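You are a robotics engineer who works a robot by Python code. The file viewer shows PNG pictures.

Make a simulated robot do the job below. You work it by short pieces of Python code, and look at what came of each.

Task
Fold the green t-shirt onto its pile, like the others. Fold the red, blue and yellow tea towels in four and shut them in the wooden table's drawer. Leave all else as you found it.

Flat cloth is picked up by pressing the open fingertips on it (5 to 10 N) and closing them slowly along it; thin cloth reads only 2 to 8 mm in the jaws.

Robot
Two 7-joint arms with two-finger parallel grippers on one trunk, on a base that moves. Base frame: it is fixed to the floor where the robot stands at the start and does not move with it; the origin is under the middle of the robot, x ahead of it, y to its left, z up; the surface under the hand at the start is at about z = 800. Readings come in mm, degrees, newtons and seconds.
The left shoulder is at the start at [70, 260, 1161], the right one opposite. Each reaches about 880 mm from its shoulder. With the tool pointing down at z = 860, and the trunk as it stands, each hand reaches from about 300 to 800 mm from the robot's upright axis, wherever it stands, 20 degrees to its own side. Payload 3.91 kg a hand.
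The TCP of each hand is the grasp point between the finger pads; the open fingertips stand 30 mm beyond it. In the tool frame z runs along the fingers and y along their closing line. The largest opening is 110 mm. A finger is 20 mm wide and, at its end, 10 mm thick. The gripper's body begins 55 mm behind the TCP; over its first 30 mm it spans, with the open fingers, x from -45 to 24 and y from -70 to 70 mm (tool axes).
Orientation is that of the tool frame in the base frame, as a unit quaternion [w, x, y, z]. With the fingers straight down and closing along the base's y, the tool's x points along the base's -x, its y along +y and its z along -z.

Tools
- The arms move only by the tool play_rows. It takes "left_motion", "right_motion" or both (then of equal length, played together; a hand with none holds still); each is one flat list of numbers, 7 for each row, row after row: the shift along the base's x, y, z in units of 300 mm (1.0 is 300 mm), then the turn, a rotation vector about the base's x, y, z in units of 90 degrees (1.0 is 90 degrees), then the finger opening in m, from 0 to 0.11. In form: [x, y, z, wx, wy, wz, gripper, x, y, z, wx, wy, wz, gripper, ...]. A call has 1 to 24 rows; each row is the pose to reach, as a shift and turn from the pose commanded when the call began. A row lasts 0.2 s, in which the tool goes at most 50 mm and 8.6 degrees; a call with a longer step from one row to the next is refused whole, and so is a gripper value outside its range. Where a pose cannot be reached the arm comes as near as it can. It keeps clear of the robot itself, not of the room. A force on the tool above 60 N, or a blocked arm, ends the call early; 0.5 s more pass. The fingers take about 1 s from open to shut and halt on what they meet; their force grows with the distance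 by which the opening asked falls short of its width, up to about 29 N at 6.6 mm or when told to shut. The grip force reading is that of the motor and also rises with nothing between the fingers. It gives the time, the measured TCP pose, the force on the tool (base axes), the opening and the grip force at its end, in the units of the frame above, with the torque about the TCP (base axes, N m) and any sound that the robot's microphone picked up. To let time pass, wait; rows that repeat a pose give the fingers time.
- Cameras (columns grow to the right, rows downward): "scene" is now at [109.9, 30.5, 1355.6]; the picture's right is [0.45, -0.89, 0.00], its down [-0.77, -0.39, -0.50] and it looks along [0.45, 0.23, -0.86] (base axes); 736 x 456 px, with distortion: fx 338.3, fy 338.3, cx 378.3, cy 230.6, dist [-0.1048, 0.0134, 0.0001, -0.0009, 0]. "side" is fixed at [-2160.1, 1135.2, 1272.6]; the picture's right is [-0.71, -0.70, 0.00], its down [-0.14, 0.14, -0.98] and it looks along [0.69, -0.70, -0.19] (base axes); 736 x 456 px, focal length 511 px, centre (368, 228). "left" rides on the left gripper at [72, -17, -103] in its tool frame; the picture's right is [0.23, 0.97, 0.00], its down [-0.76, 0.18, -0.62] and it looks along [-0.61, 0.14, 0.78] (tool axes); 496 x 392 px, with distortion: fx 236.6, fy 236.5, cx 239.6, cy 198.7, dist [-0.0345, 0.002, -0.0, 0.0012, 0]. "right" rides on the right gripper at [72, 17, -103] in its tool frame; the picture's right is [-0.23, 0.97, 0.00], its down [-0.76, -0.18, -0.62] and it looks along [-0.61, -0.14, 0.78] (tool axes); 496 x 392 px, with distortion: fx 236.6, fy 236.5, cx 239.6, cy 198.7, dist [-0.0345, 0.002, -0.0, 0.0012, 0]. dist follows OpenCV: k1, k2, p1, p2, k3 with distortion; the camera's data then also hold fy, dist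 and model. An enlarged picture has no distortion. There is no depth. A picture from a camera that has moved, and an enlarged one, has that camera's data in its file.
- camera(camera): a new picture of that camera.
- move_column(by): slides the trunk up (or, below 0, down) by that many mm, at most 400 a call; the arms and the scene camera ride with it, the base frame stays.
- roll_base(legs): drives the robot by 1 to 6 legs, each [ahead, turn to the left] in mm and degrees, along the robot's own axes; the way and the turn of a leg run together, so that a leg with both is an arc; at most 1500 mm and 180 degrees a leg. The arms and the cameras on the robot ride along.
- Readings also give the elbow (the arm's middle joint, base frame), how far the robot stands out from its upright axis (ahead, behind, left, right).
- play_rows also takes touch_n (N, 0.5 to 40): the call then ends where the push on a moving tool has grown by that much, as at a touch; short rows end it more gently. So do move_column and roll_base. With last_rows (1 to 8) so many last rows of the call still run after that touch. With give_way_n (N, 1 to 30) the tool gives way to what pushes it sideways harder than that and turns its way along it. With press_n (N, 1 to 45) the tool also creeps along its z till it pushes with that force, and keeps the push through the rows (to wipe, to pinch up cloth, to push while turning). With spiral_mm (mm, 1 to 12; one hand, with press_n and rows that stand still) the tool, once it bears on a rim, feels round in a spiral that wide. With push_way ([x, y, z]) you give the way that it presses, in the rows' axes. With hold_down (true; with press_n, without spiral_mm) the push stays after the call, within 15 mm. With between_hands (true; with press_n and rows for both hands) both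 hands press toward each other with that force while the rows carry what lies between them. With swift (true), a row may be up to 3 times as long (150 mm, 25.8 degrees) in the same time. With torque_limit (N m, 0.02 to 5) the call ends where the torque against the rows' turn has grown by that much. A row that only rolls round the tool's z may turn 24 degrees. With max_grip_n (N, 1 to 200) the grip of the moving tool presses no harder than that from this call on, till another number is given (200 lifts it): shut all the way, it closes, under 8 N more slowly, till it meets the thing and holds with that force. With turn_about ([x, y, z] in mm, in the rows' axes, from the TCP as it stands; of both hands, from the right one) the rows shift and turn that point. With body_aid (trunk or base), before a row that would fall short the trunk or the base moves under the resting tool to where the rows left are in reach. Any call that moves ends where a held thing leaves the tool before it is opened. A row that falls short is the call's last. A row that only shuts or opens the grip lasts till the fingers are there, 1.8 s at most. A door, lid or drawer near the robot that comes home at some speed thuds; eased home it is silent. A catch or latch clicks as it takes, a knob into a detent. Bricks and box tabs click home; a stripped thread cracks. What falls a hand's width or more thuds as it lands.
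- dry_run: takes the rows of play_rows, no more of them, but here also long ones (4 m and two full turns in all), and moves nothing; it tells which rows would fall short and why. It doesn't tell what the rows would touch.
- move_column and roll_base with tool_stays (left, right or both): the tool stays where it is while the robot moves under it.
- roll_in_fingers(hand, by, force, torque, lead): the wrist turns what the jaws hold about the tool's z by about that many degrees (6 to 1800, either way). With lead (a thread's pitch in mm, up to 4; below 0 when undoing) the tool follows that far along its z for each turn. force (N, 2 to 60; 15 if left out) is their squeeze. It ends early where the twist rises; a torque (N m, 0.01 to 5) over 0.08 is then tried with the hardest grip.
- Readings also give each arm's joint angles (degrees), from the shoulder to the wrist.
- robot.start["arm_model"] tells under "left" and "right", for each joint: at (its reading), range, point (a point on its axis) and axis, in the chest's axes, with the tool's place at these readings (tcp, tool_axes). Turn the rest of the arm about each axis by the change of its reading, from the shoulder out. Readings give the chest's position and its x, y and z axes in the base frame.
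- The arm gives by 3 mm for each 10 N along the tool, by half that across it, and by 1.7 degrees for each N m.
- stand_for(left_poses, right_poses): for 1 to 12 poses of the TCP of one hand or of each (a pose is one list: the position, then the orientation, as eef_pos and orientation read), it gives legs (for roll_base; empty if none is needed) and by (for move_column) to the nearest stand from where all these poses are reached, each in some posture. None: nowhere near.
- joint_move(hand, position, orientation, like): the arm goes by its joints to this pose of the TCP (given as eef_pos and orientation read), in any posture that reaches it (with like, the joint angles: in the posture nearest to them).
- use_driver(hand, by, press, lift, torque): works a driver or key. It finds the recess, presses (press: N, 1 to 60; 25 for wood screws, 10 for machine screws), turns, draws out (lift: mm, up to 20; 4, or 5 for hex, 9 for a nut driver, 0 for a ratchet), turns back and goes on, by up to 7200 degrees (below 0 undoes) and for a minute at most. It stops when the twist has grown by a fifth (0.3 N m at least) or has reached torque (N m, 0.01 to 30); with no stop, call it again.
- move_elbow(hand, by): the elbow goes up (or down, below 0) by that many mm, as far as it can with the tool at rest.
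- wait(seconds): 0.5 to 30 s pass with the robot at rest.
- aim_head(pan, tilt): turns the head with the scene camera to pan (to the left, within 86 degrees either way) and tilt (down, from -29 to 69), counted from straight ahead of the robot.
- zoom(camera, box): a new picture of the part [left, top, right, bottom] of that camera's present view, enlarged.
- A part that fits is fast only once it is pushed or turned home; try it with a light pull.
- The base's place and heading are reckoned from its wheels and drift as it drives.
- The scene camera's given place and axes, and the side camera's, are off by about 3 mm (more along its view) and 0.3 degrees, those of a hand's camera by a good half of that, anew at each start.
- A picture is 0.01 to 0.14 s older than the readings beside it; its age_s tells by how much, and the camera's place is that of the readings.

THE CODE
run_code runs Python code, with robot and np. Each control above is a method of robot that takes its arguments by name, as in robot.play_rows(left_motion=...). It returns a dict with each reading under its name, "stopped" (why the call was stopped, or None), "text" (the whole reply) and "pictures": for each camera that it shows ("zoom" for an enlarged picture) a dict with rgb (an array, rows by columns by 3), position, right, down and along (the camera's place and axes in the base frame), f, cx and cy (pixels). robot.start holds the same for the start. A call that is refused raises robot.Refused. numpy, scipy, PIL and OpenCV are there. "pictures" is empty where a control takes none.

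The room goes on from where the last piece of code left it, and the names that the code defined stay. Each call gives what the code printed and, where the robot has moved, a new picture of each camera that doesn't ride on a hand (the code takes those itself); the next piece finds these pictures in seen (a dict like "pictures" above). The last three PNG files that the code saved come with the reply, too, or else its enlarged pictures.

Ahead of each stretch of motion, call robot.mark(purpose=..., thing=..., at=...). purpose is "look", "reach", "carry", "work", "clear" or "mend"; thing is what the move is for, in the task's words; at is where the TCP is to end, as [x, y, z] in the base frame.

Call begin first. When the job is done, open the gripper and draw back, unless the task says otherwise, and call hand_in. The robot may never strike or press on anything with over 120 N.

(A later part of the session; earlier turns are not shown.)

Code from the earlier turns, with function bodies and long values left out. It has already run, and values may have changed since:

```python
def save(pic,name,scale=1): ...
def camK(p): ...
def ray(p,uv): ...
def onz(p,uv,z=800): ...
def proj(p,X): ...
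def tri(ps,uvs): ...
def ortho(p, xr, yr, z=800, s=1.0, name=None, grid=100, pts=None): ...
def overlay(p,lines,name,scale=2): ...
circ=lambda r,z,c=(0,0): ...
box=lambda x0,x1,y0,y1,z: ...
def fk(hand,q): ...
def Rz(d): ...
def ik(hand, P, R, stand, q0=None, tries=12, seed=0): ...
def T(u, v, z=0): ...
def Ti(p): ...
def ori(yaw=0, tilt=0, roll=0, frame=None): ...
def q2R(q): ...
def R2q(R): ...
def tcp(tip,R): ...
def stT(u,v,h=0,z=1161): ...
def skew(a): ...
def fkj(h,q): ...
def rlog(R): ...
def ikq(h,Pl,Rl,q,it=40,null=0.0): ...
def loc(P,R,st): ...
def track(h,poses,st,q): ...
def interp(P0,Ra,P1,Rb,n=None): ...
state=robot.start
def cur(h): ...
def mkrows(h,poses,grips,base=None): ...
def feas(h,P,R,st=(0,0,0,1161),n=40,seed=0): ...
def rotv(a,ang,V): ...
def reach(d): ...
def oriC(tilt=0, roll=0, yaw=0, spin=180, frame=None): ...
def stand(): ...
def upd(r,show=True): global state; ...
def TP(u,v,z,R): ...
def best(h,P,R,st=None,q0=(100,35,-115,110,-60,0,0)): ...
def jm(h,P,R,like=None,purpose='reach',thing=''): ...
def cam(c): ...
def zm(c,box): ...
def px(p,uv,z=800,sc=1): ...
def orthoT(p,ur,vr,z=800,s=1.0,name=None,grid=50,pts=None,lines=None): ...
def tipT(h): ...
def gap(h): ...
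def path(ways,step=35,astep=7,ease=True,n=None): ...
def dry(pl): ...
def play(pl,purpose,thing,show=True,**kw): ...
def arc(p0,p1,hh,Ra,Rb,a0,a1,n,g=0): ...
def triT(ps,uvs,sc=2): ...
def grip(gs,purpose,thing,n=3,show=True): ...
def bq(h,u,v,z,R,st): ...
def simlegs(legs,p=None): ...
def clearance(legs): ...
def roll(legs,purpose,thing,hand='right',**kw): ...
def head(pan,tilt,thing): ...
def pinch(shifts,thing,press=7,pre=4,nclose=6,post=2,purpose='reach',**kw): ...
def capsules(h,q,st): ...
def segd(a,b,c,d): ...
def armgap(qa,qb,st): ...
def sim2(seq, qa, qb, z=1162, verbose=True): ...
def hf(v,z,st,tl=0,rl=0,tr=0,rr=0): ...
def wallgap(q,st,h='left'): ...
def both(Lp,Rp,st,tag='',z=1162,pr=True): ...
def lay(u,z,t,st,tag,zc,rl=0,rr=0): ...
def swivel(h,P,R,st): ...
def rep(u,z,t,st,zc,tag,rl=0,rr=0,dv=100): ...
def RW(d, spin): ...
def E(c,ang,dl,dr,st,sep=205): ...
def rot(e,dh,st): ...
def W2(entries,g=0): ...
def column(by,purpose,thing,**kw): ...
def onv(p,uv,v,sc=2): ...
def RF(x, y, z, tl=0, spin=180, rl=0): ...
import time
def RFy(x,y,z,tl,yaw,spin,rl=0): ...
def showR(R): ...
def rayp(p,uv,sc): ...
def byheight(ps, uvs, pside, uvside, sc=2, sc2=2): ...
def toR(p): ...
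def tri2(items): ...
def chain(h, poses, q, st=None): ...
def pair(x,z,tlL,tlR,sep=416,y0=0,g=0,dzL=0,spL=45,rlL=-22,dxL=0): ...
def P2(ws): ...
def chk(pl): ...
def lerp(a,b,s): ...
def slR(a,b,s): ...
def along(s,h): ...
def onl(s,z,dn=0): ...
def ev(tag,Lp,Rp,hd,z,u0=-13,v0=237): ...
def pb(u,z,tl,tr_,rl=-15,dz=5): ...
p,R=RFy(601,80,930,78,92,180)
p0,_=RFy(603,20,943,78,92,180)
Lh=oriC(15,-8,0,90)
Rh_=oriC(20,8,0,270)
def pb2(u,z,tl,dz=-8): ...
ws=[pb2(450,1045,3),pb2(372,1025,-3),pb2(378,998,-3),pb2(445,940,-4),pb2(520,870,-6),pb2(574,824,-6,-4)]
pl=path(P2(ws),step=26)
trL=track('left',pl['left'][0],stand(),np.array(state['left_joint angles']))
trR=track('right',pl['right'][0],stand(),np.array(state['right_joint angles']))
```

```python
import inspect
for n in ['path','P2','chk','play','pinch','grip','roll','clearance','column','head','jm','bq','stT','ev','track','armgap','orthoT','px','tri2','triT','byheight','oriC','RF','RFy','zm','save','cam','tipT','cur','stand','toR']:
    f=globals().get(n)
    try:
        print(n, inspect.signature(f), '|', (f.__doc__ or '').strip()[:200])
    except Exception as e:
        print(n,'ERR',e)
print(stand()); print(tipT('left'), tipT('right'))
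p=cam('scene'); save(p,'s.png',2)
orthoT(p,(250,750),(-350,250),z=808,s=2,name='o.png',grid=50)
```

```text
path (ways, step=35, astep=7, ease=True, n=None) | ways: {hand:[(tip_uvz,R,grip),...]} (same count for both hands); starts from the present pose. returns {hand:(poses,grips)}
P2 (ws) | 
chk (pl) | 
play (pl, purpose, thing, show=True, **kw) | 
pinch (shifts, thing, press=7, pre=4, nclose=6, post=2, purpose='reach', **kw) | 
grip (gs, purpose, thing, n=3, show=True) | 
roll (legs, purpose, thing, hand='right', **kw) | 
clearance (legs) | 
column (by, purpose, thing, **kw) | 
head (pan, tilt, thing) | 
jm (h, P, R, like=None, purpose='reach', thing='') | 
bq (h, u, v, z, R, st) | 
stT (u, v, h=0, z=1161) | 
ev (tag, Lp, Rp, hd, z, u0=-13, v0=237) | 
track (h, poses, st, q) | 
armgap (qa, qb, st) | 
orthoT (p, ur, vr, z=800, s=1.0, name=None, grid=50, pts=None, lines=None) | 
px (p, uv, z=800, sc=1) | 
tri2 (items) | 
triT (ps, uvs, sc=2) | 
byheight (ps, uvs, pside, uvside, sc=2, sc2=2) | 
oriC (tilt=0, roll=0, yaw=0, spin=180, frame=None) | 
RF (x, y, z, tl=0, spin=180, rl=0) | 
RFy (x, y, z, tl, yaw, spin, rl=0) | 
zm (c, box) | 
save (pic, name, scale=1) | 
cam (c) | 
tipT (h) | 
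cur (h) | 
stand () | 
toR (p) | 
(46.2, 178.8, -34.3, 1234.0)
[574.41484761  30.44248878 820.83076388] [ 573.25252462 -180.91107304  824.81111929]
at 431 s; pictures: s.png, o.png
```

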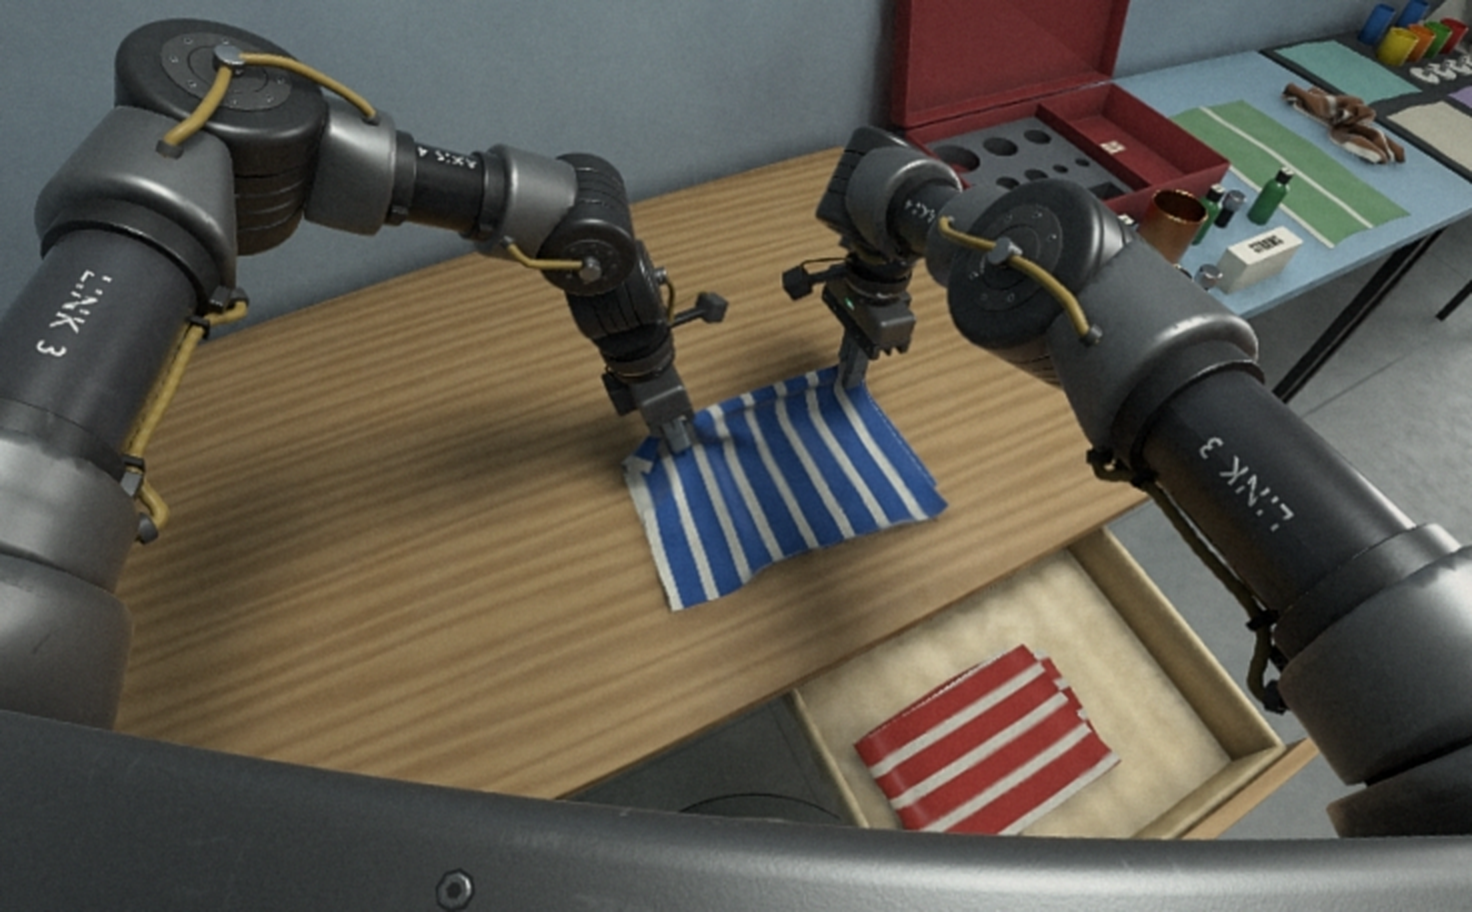

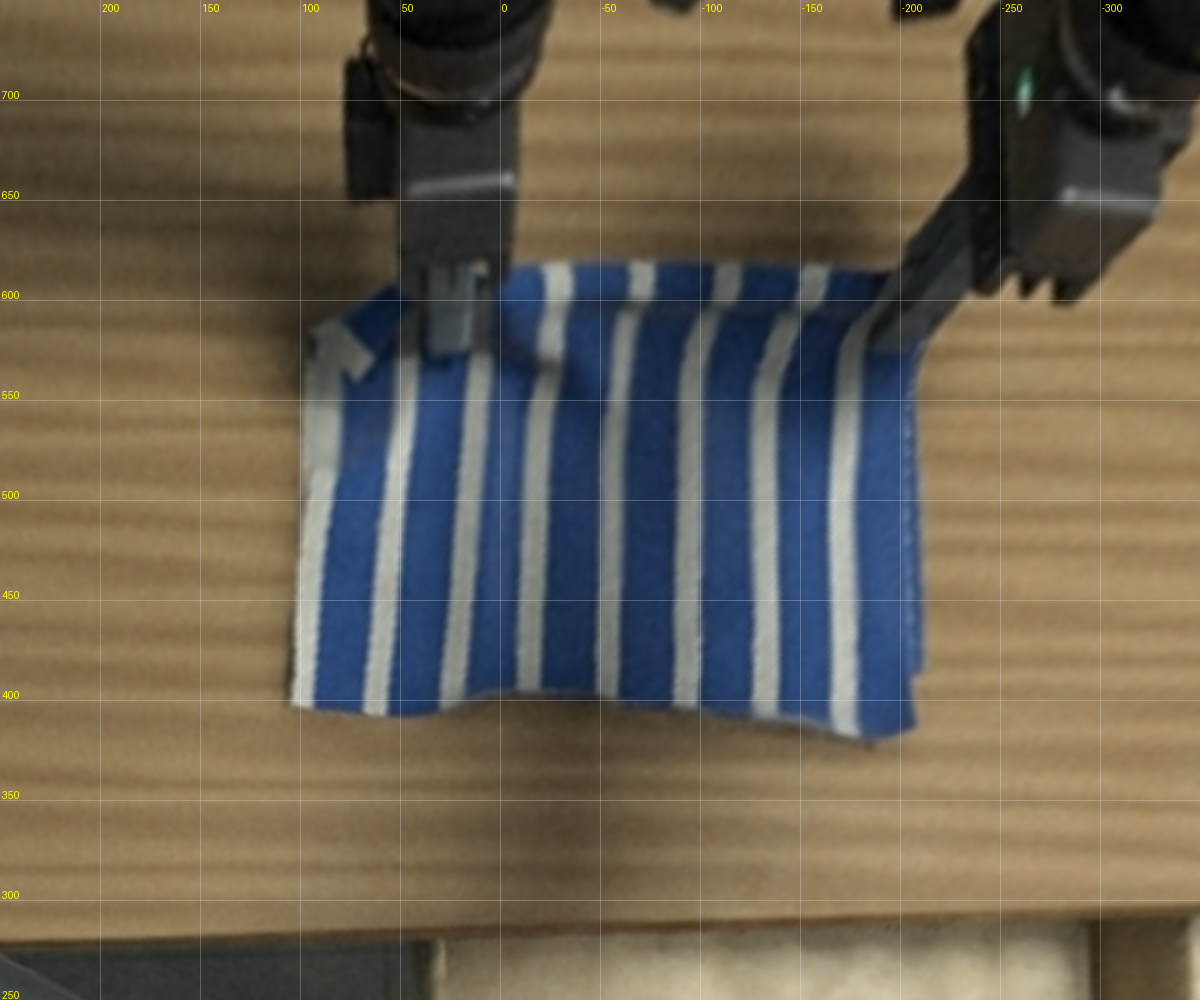

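```python
pl=path(P2([
 (((578,31,821),oriC(-3,-8,0,90),26),((577,-181,824),oriC(2,7,0,270),26)),
 (((592,33,822),oriC(2,-8,0,90),26),((590,-181,824),oriC(7,6,0,270),26)),
 (((622,38,828),oriC(8,-8,0,90),26),((618,-181,828),oriC(14,5,0,270),26)),
 (((632,50,865),oriC(8,-6,0,100),30),((626,-181,865),oriC(15,4,0,262),30)),
 (((610,90,925),oriC(0,-3,0,130),40),((580,-160,930),oriC(15,2,0,235),40)),
]),step=14,astep=6)
print(len(pl['left'][0]))
if chk(pl):
    play(pl,'clear','blue tea towel')
    p=cam('scene'); save(p,'s.png',2)
    orthoT(p,(300,720),(-300,200),z=808,s=2,name='o.png',grid=50)
    save(cam('left'),'l.png',2)
```

```text
15
dry(15 rows): every row is in reach
t=434.7 stopped: None | base uv [ 29. 182.] hd -28.8 chest z 1233.5
   left tip uvz [609.7  90.1 924.6] F [0.0, -1.0, -0.2] gap 38.8 grip 0.1 q [ 101   25 -113   95  -68    8  -42]
   right tip uvz [ 581.1 -162.   929.9] F [-0.1, 0.2, 0.4] gap 39.6 grip 0.1 q [  95    6 -106   70  -64    3 -108]
   ["left joints allow a turn about the tool's z of: [140.0, -210.0]", "right joints allow a turn about the tool's z of: [290.0, -90.0]"]
at 435 s; pictures: scene, side, s.png, o.png, l.png
```

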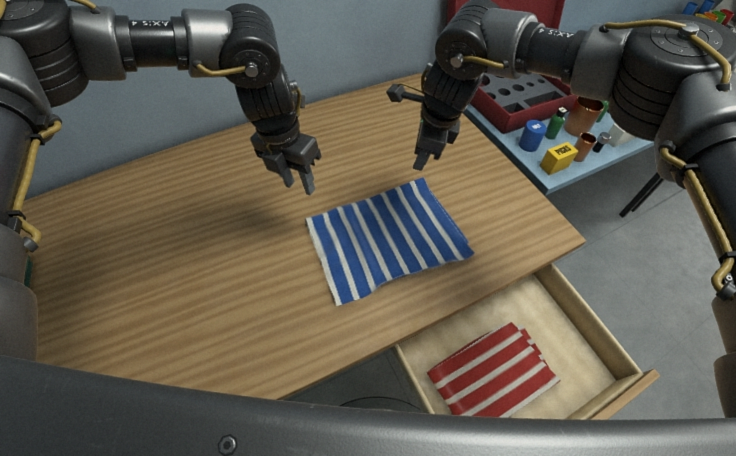

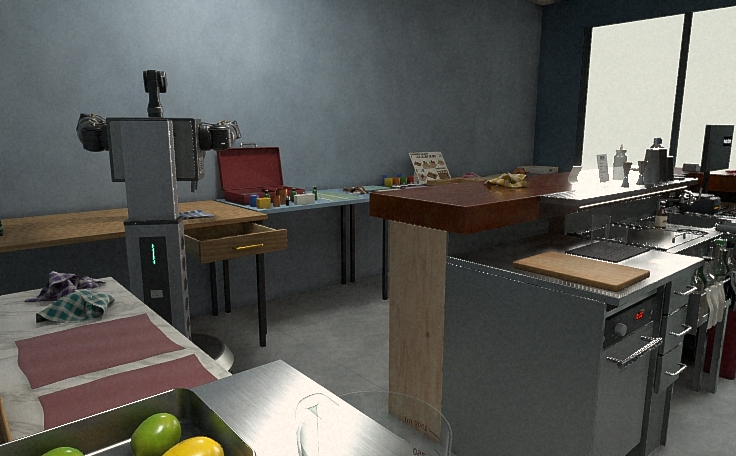

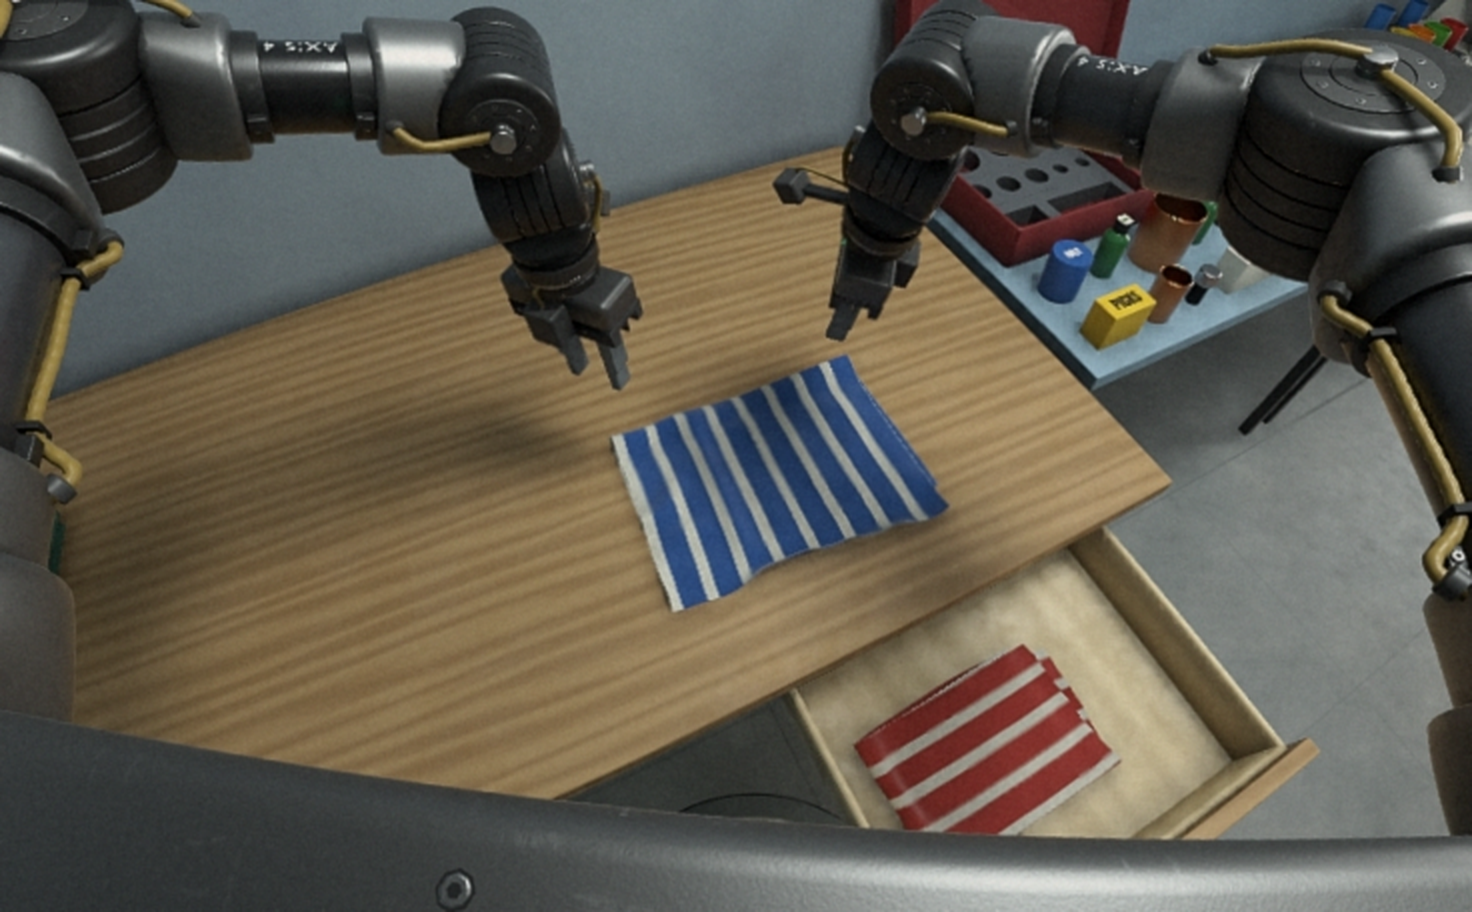

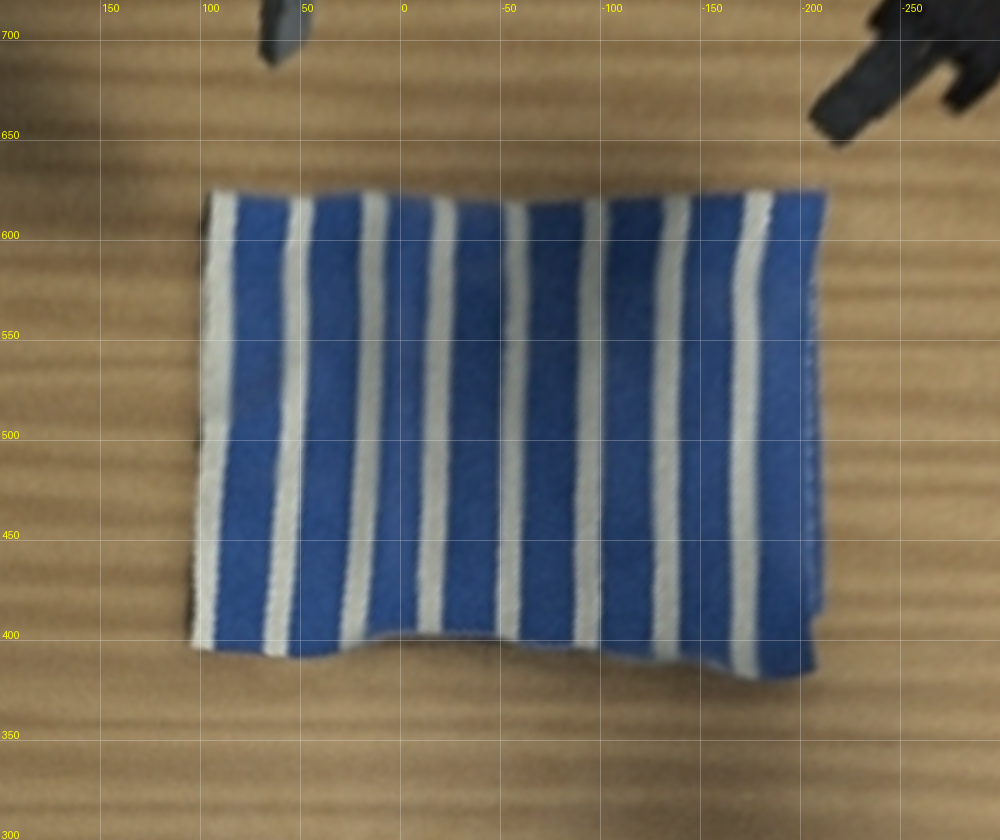

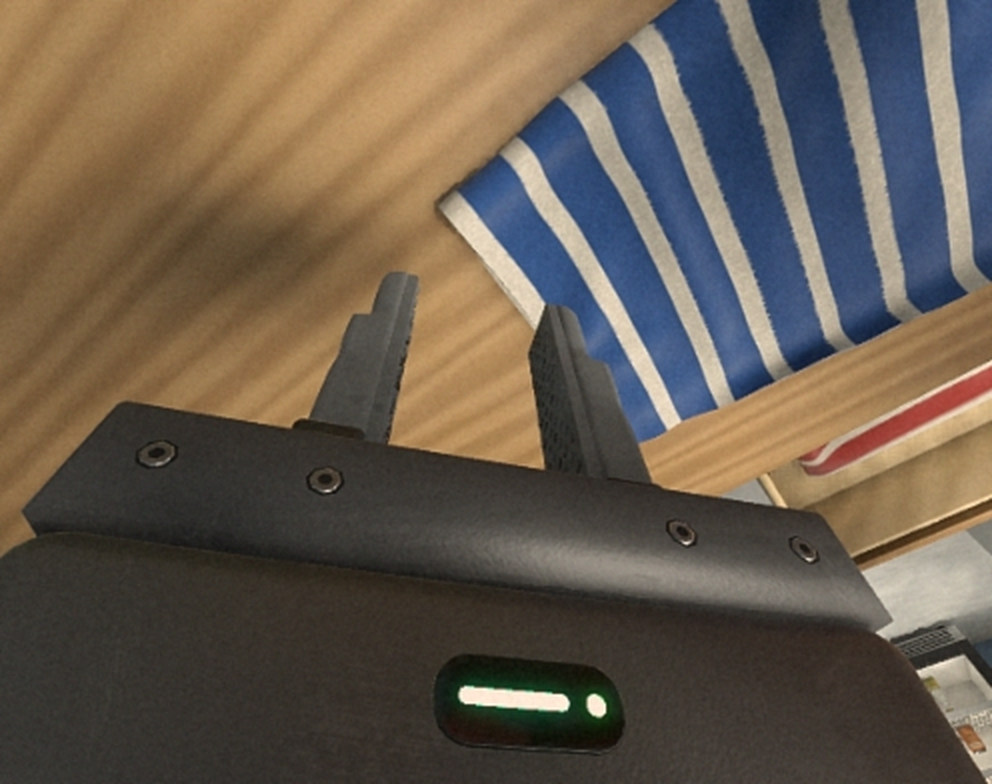

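```python
pl=path(P2([
 (((590,87,900),oriC(-3,0,0,160),46),((460,-40,925),oriC(17,0,0,205),46)),
 (((570,84,850),oriC(-5,0,0,180),46),((420,89,850),oriC(18,0,0,180),46)),
]),step=35,astep=7)
print(len(pl['left'][0]))
if chk(pl):
    play(pl,'reach','blue tea towel')
    l=cam('left'); r=cam('right')
    save(l,'l.png',2); save(r,'r.png',2)
    orthoT(r,(370,640),(0,160),z=803,s=3,name='o.png',grid=20)
```

```text
12
dry(12 rows): every row is in reach
t=438.1 stopped: None | base uv [ 29. 182.] hd -28.8 chest z 1237.6
   left tip uvz [570.6  83.7 850.2] F [0.1, -1.2, 0.0] gap 44.8 grip 0.1 q [  91   21 -113   91  -67    6    9]
   right tip uvz [420.7  88.1 850.5] F [0.2, 0.0, 0.3] gap 45.6 grip 0.0 q [  88  -16 -110  104  -72  -25    1]
   ["left joints allow a turn about the tool's z of: [190.0, -160.0]", "right joints allow a turn about the tool's z of: [170.0, -180.0]"]
at 438 s; pictures: scene, side, l.png, r.png, o.png
```

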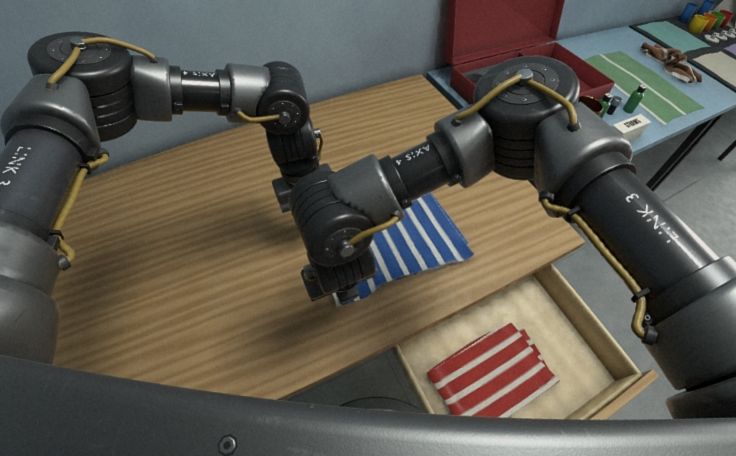

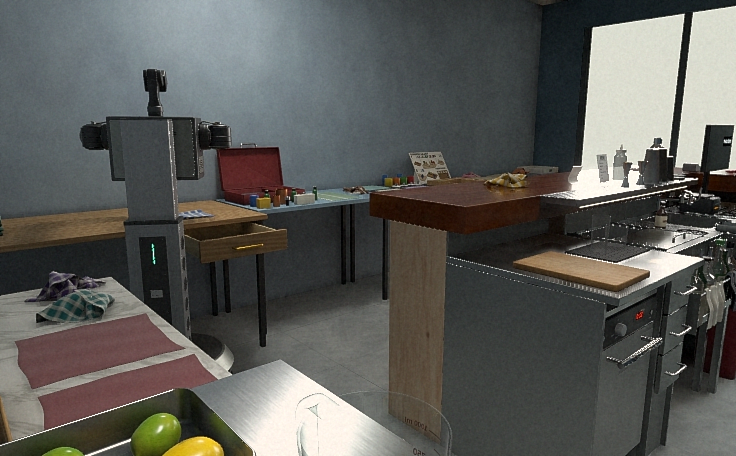

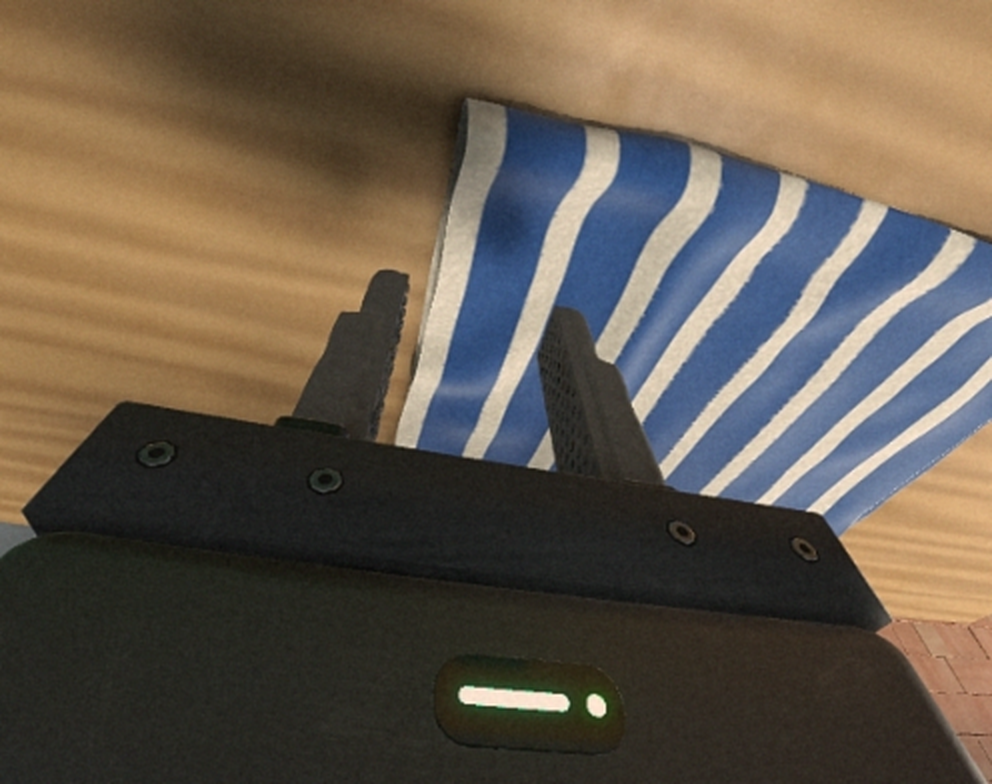

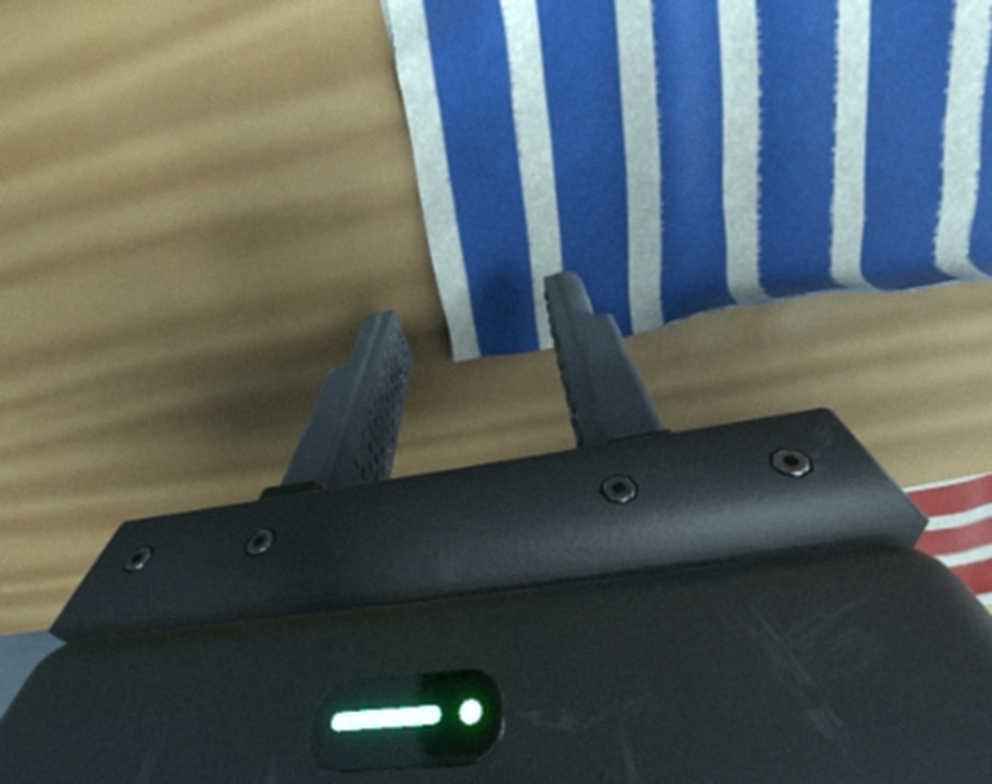

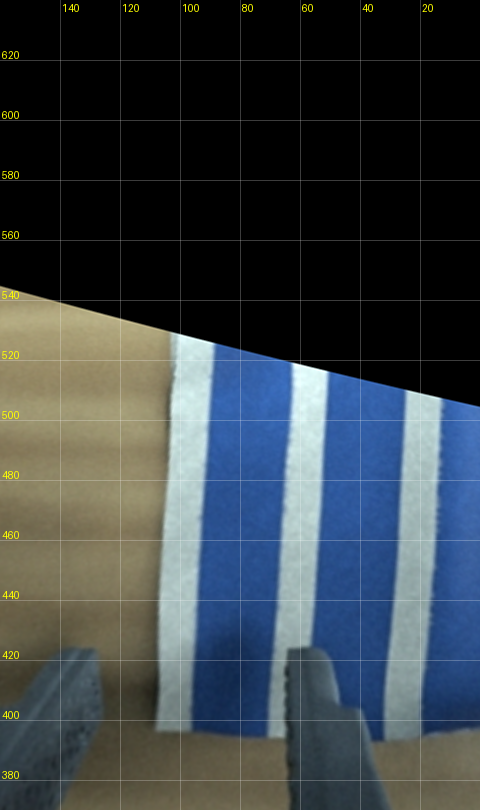

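```python
pl=path(P2([
 (((574,86,809),oriC(-5,0,0,180),46),((436,91,812),oriC(18,0,0,180),46)),
]),step=14,astep=7)
play(pl,'reach','blue tea towel',show=False)
pinch({'left':(0,-21),'right':(0,-21)},'blue tea towel',press=8,nclose=7)
l=cam('left'); r=cam('right')
save(l,'l.png',2); save(r,'r.png',2)
```

```text
t=442.6 stopped: None | base uv [ 29. 182.] hd -28.8 chest z 1237.7
   left tip uvz [572.6  65.  802.7] F [-0.1, 1.7, 9.4] gap 7.6 grip 6.9 q [  86   17 -114   82  -64    4    5]
   right tip uvz [435.   72.3 805.7] F [1.3, 2.1, 7.4] gap 8.0 grip 14.3 q [  83  -13 -114   98  -65  -28   -9]
   ["left joints allow a turn about the tool's z of: [190.0, -170.0]", "right joints allow a turn about the tool's z of: [190.0, -170.0]"]
at 443 s; pictures: scene, side, l.png, r.png
```

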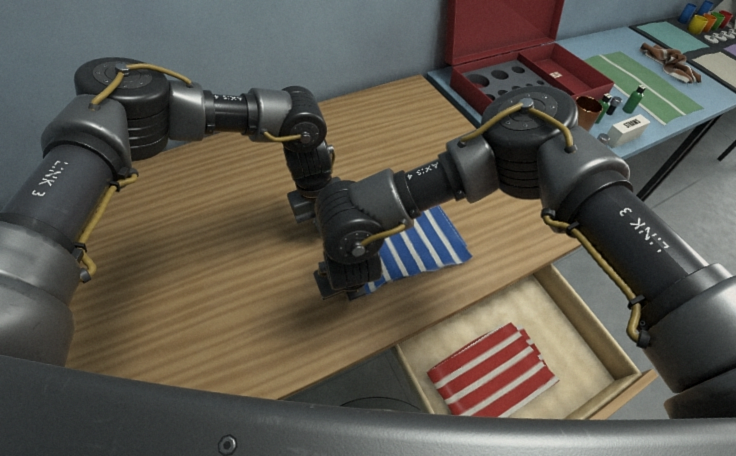

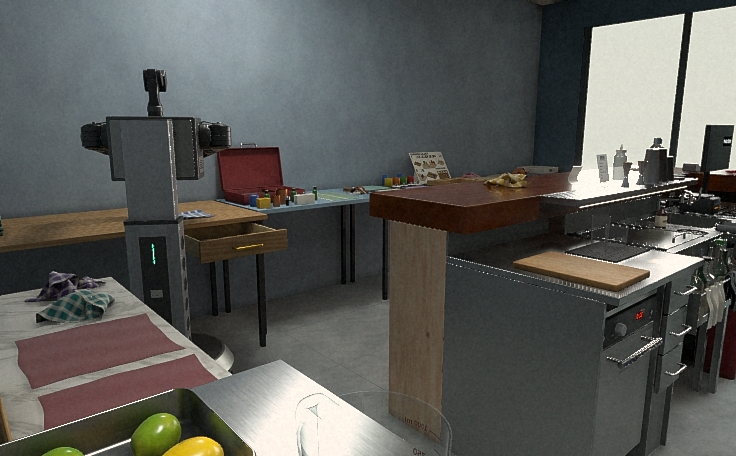

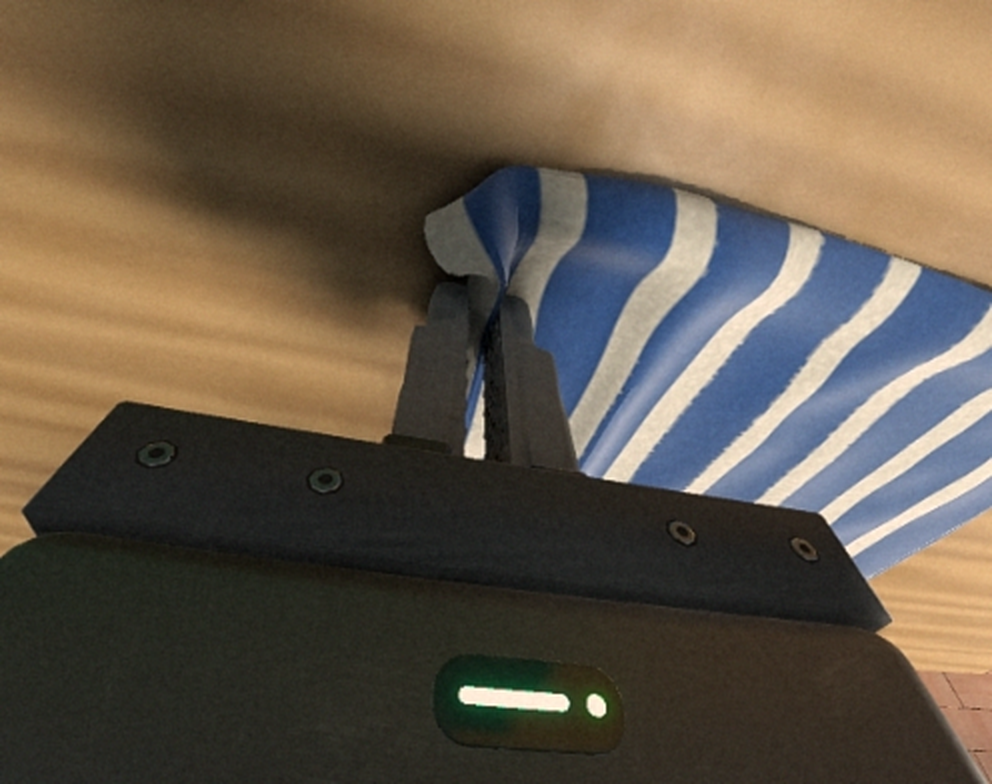

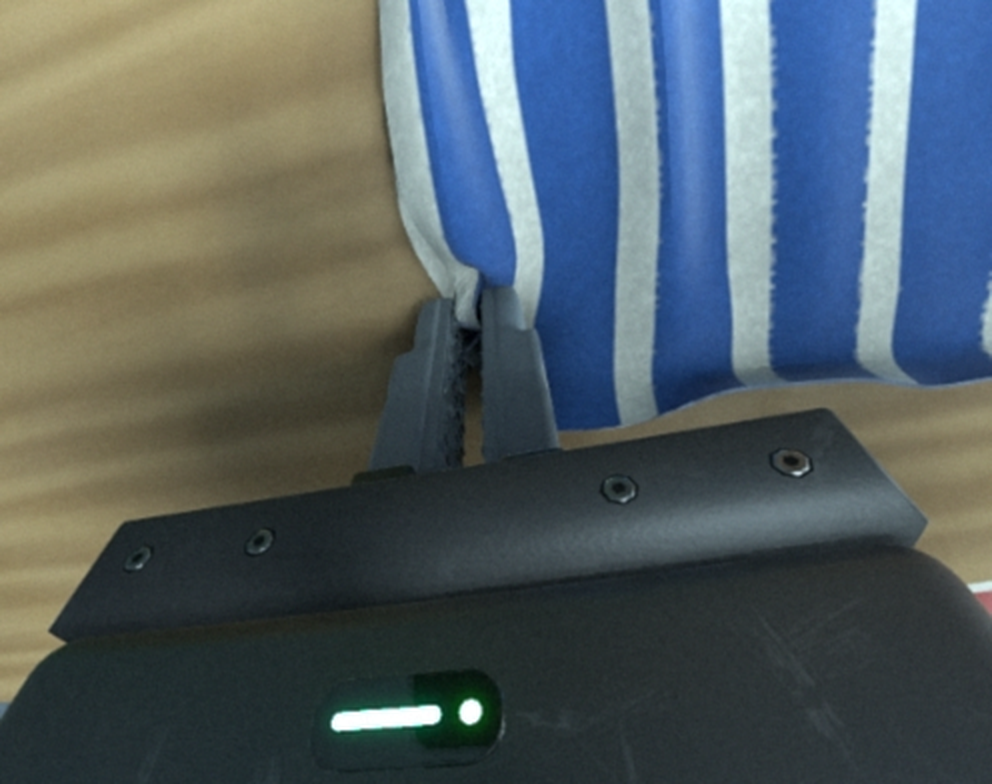

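```python
def W(v,z,dv=5,rl=0,rr=0,g=0,uL=573,uR=435,dz=2):
    return (((uL,v,z),oriC(-5,rl,0,180),g),((uR,v+dv,z+dz),oriC(18,rr,0,180),g))
pl=path(P2([W(52,840,7),W(12,888,6,-2,2),W(-52,915,5,-5,4),W(-115,893,4,-8,7),W(-150,858,3,-10,9)]),step=26,astep=7)
print(len(pl['left'][0]))
if chk(pl):
    play(pl,'work','blue tea towel')
    l=cam('left'); r=cam('right'); p=cam('scene')
    save(l,'l.png',2); save(r,'r.png',2)
    orthoT(p,(300,720),(-300,200),z=808,s=2,name='o.png',grid=50)
```

```text
14
dry(14 rows): every row is in reach
t=446.0 stopped: None | base uv [ 29. 182.] hd -28.8 chest z 1233.2
   left tip uvz [ 574.6 -150.4  854.4] F [0.1, -0.6, 0.0] gap 6.8 grip 4.5 q [  87  -14 -118   34  -62   27   -6]
   right tip uvz [ 435.6 -148.5  857.2] F [0.0, 0.3, 0.3] gap 8.0 grip 14.6 q [  88   26 -108  108  -54  -16  -40]
   ["left joints allow a turn about the tool's z of: [200.0, -190.0]", "right joints allow a turn about the tool's z of: [220.0, -140.0]"]
at 446 s; pictures: scene, side, l.png, r.png, o.png
```

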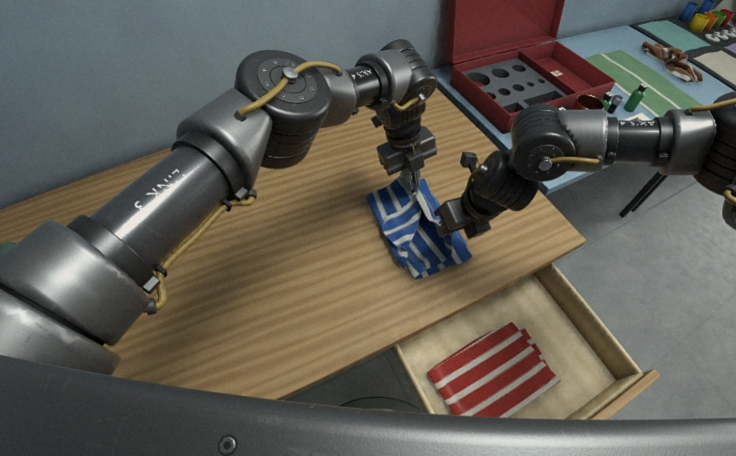

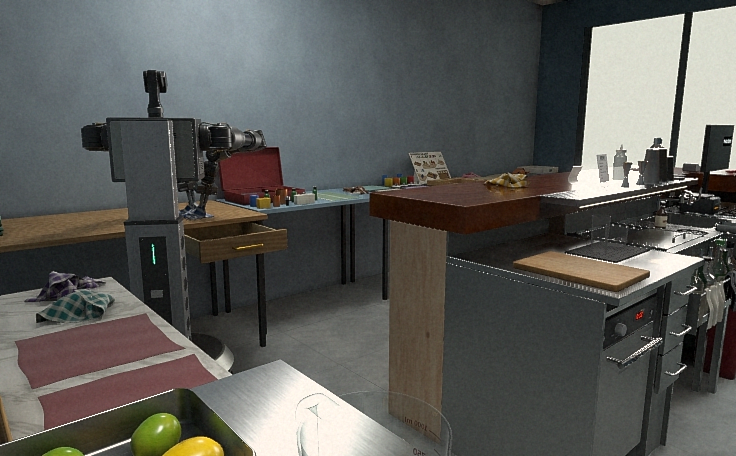

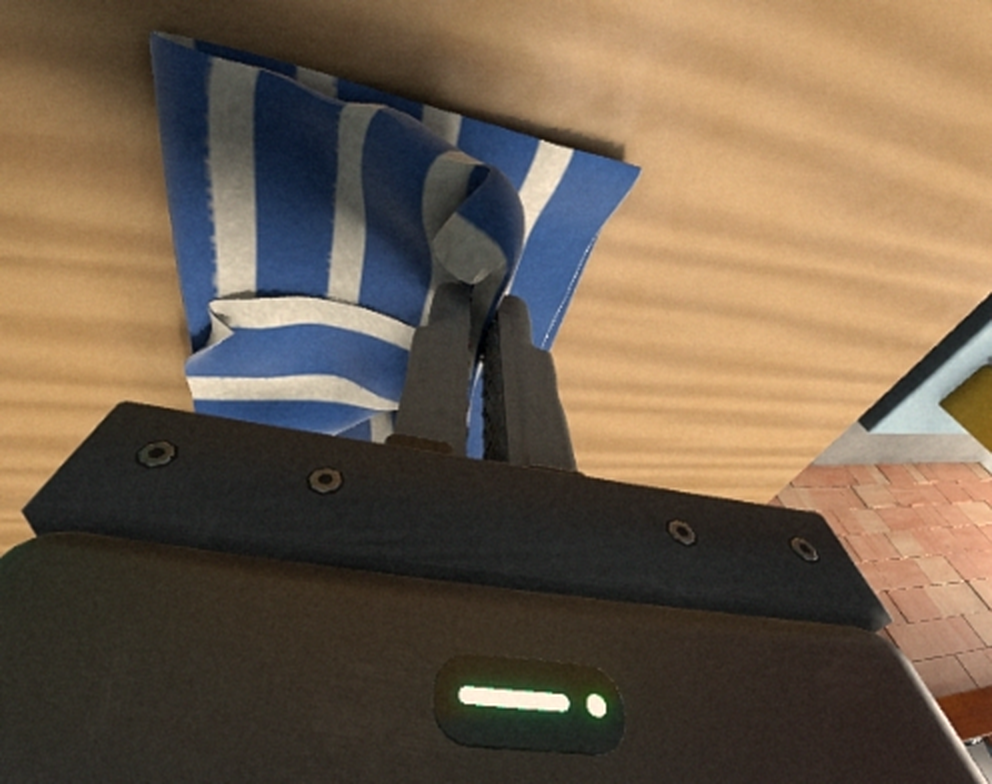

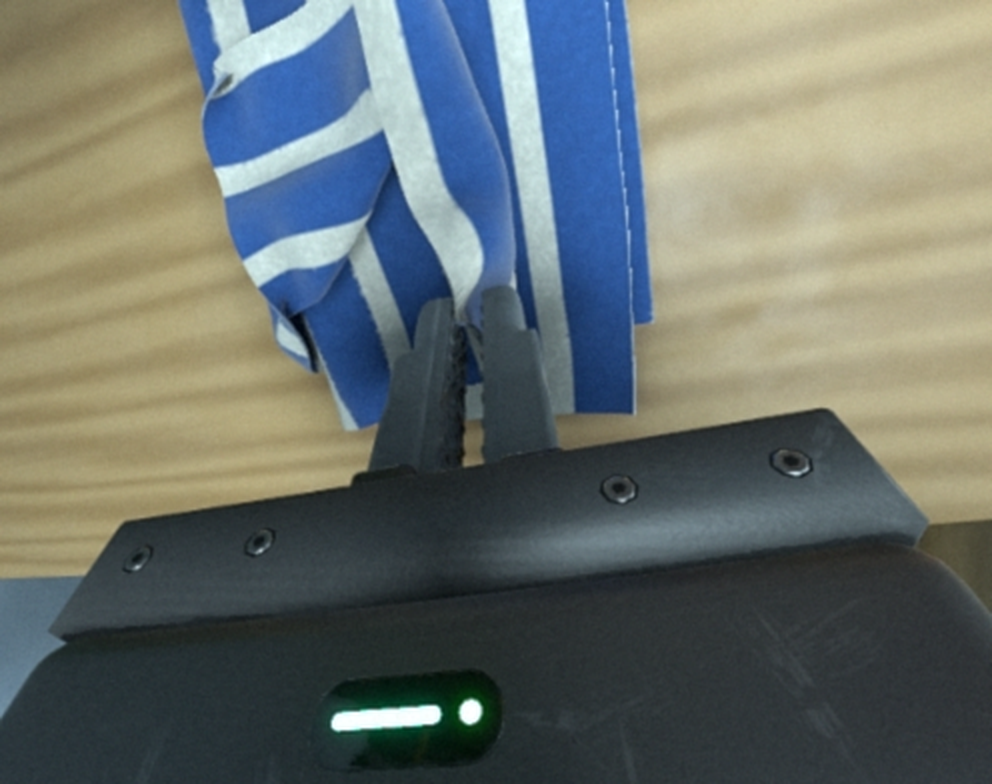

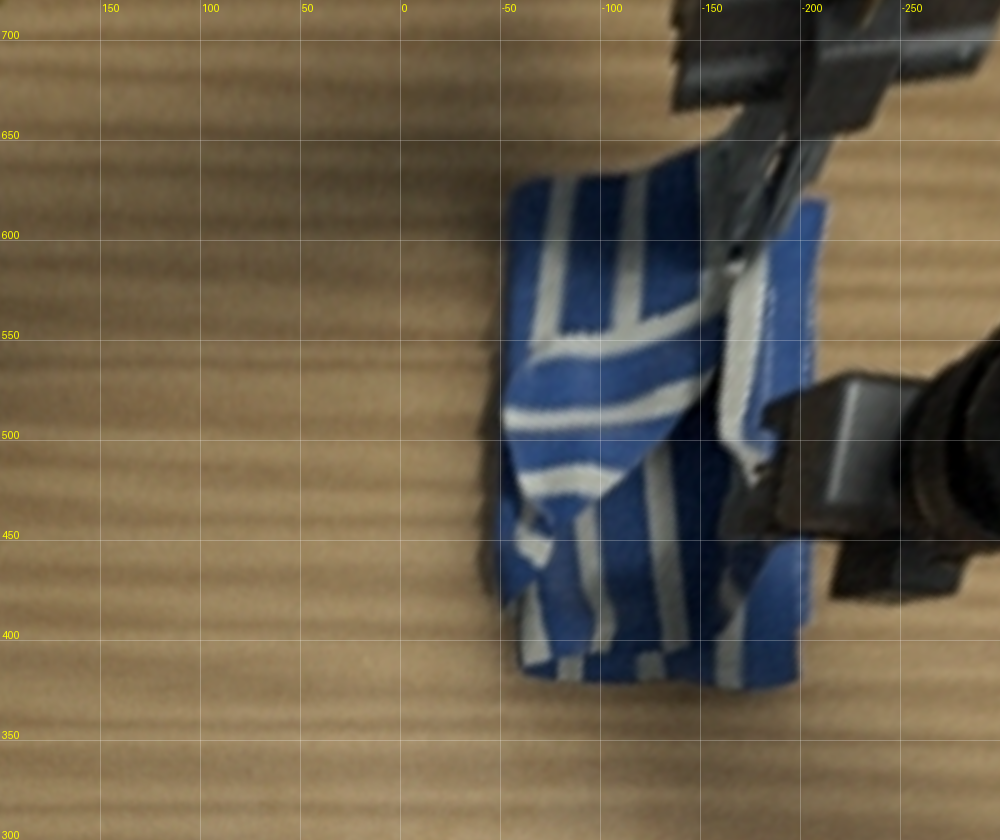

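```python
z1=zm('scene',[350,165,480,290]); save(z1,'z1.png',1)
z2=zm('right',[60,0,260,220]); save(z2,'z2.png',1)
z3=zm('left',[60,110,240,240]); save(z3,'z3.png',1)
print(z1['rgb'].shape,z2['rgb'].shape,z3['rgb'].shape)
```

```text
(454, 736, 3) (388, 496, 3) (388, 496, 3)
at 446 s; pictures: z1.png, z2.png, z3.png
```

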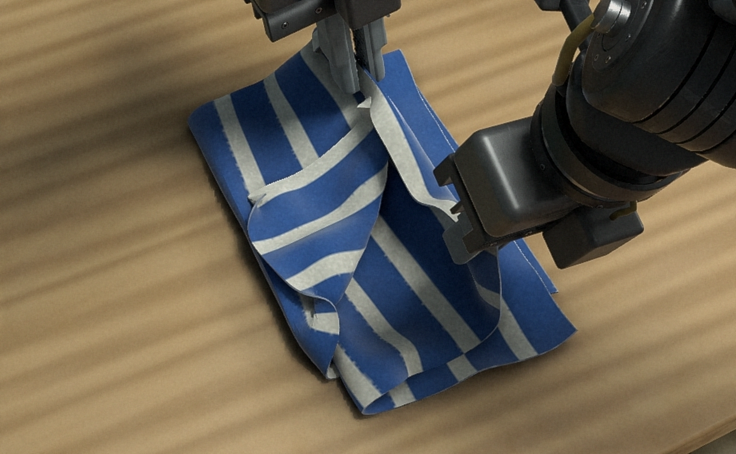

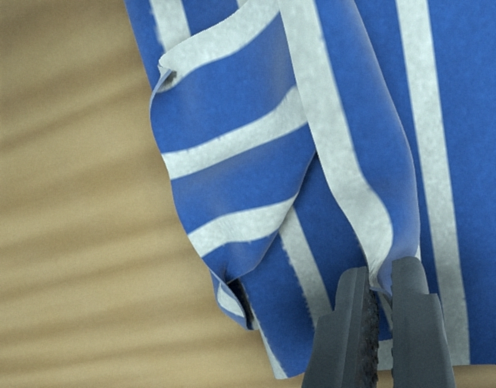

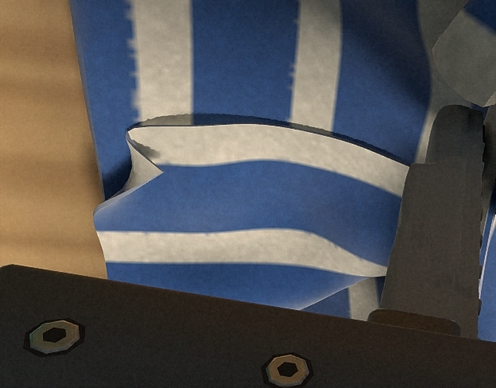

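```python
zs=zm('scene',[365,205,425,250]); save(zs,'z1.png',1)
zr=zm('right',[80,10,180,90]); save(zr,'z2.png',1)
zl=zm('left',[80,130,160,200]); save(zl,'z3.png',1)
for q in (zs,zr,zl): print(Ti(np.array(q['position'])).round())
```

```text
[ 139.  132. 1432.]
[ 464. -188. 1002.]
[ 659. -112.  976.]
at 446 s; pictures: z1.png, z2.png, z3.png
```

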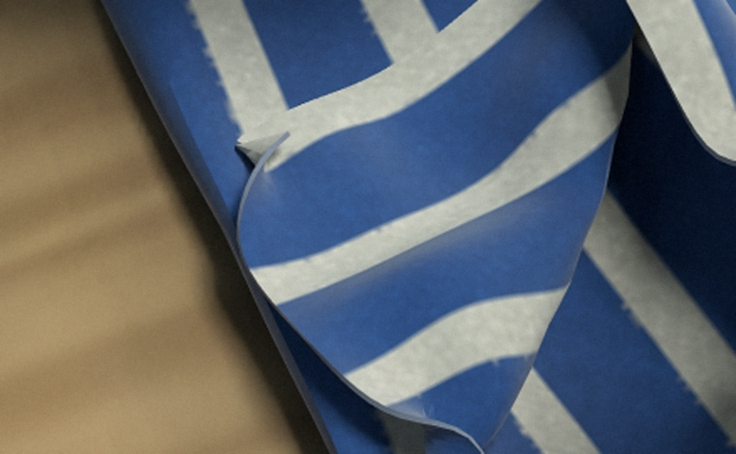

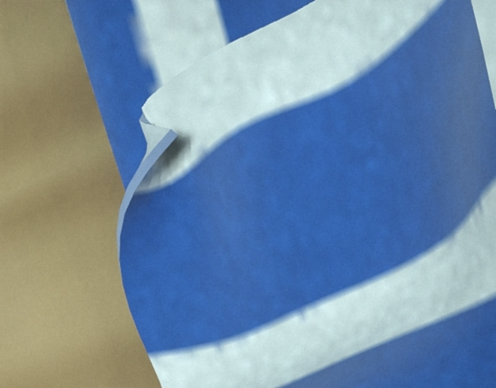

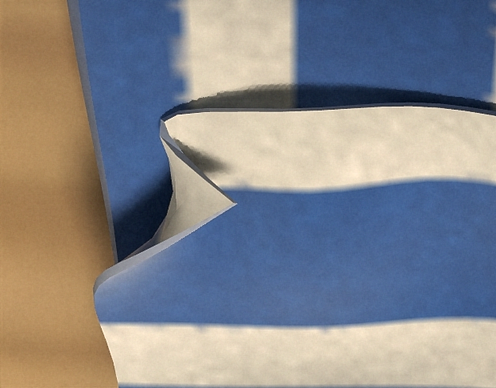

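```python
def t3(*it):
    r=tri2([(p,uv,1) for p,uv in it]); return r
print('tip',t3((zs,(289,133)),(zr,(176,132)),(zl,(236,204))))
print('base',t3((zs,(238,145)),(zr,(142,112)),(zl,(162,120))))
print('hem@stripe2 far',t3((zs,(250,268)),(zr,(148,352)),(zl,(101,323))))
print('nose of 1st stripe/under', t3((zs,(289,108)),(zr,(226,45)),(zl,(297,108))))
```

```text
tip (array([535.3, -69. , 824.9]), [2.1, 1.5, 1.4])
base (array([542.4, -59.5, 817.4]), [2.6, 1.9, 1.7])
hem@stripe2 far (array([508.4, -47. , 822. ]), [2.1, 1.6, 1.4])
nose of 1st stripe/under (array([547. , -76.1, 816. ]), [1.0, 0.7, 0.5])
at 446 s; pictures: none, as the robot has not moved
```

```python
pl=path(P2([W(-164,832,2,-13,10),W(-169,819,1,-15,10)]),step=12,astep=6)
pl2=None
if chk(pl):
    play(pl,'work','blue tea towel',show=False)
    pl=path(P2([W(-172,818,1,-16,10,26),W(-186,817,1,-19,10,26),W(-212,818,0,-24,10,26),W(-222,850,0,-26,10,26),
       (((600,-150,930),oriC(0,-14,0,180),26),((450,-170,900),oriC(14,6,0,180),36))]),step=16,astep=6)
    if chk(pl):
        play(pl,'clear','blue tea towel')
        l=cam('left'); r=cam('right'); p=cam('scene')
        save(l,'l.png',2); save(r,'r.png',2)
        zs=zm('scene',[350,165,480,290]); save(zs,'z1.png',1)
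```

```text
dry(6 rows): every row is in reach
dry(15 rows): every row is in reach
t=451.2 stopped: None | base uv [ 29. 182.] hd -28.8 chest z 1231.9
   left tip uvz [ 600.6 -150.1  929.8] F [-0.1, -0.5, 0.1] gap 25.6 grip 0.0 q [  95   -6 -111   49  -62   18   -1]
   right tip uvz [ 450.1 -170.3  899.7] F [0.5, 0.3, 0.2] gap 36.0 grip 0.2 q [  94   24 -107  104  -61   -7  -39]
   ["left joints allow a turn about the tool's z of: [200.0, -200.0]", "right joints allow a turn about the tool's z of: [210.0, -140.0]"]
at 451 s; pictures: scene, side, l.png, r.png, z1.png
```

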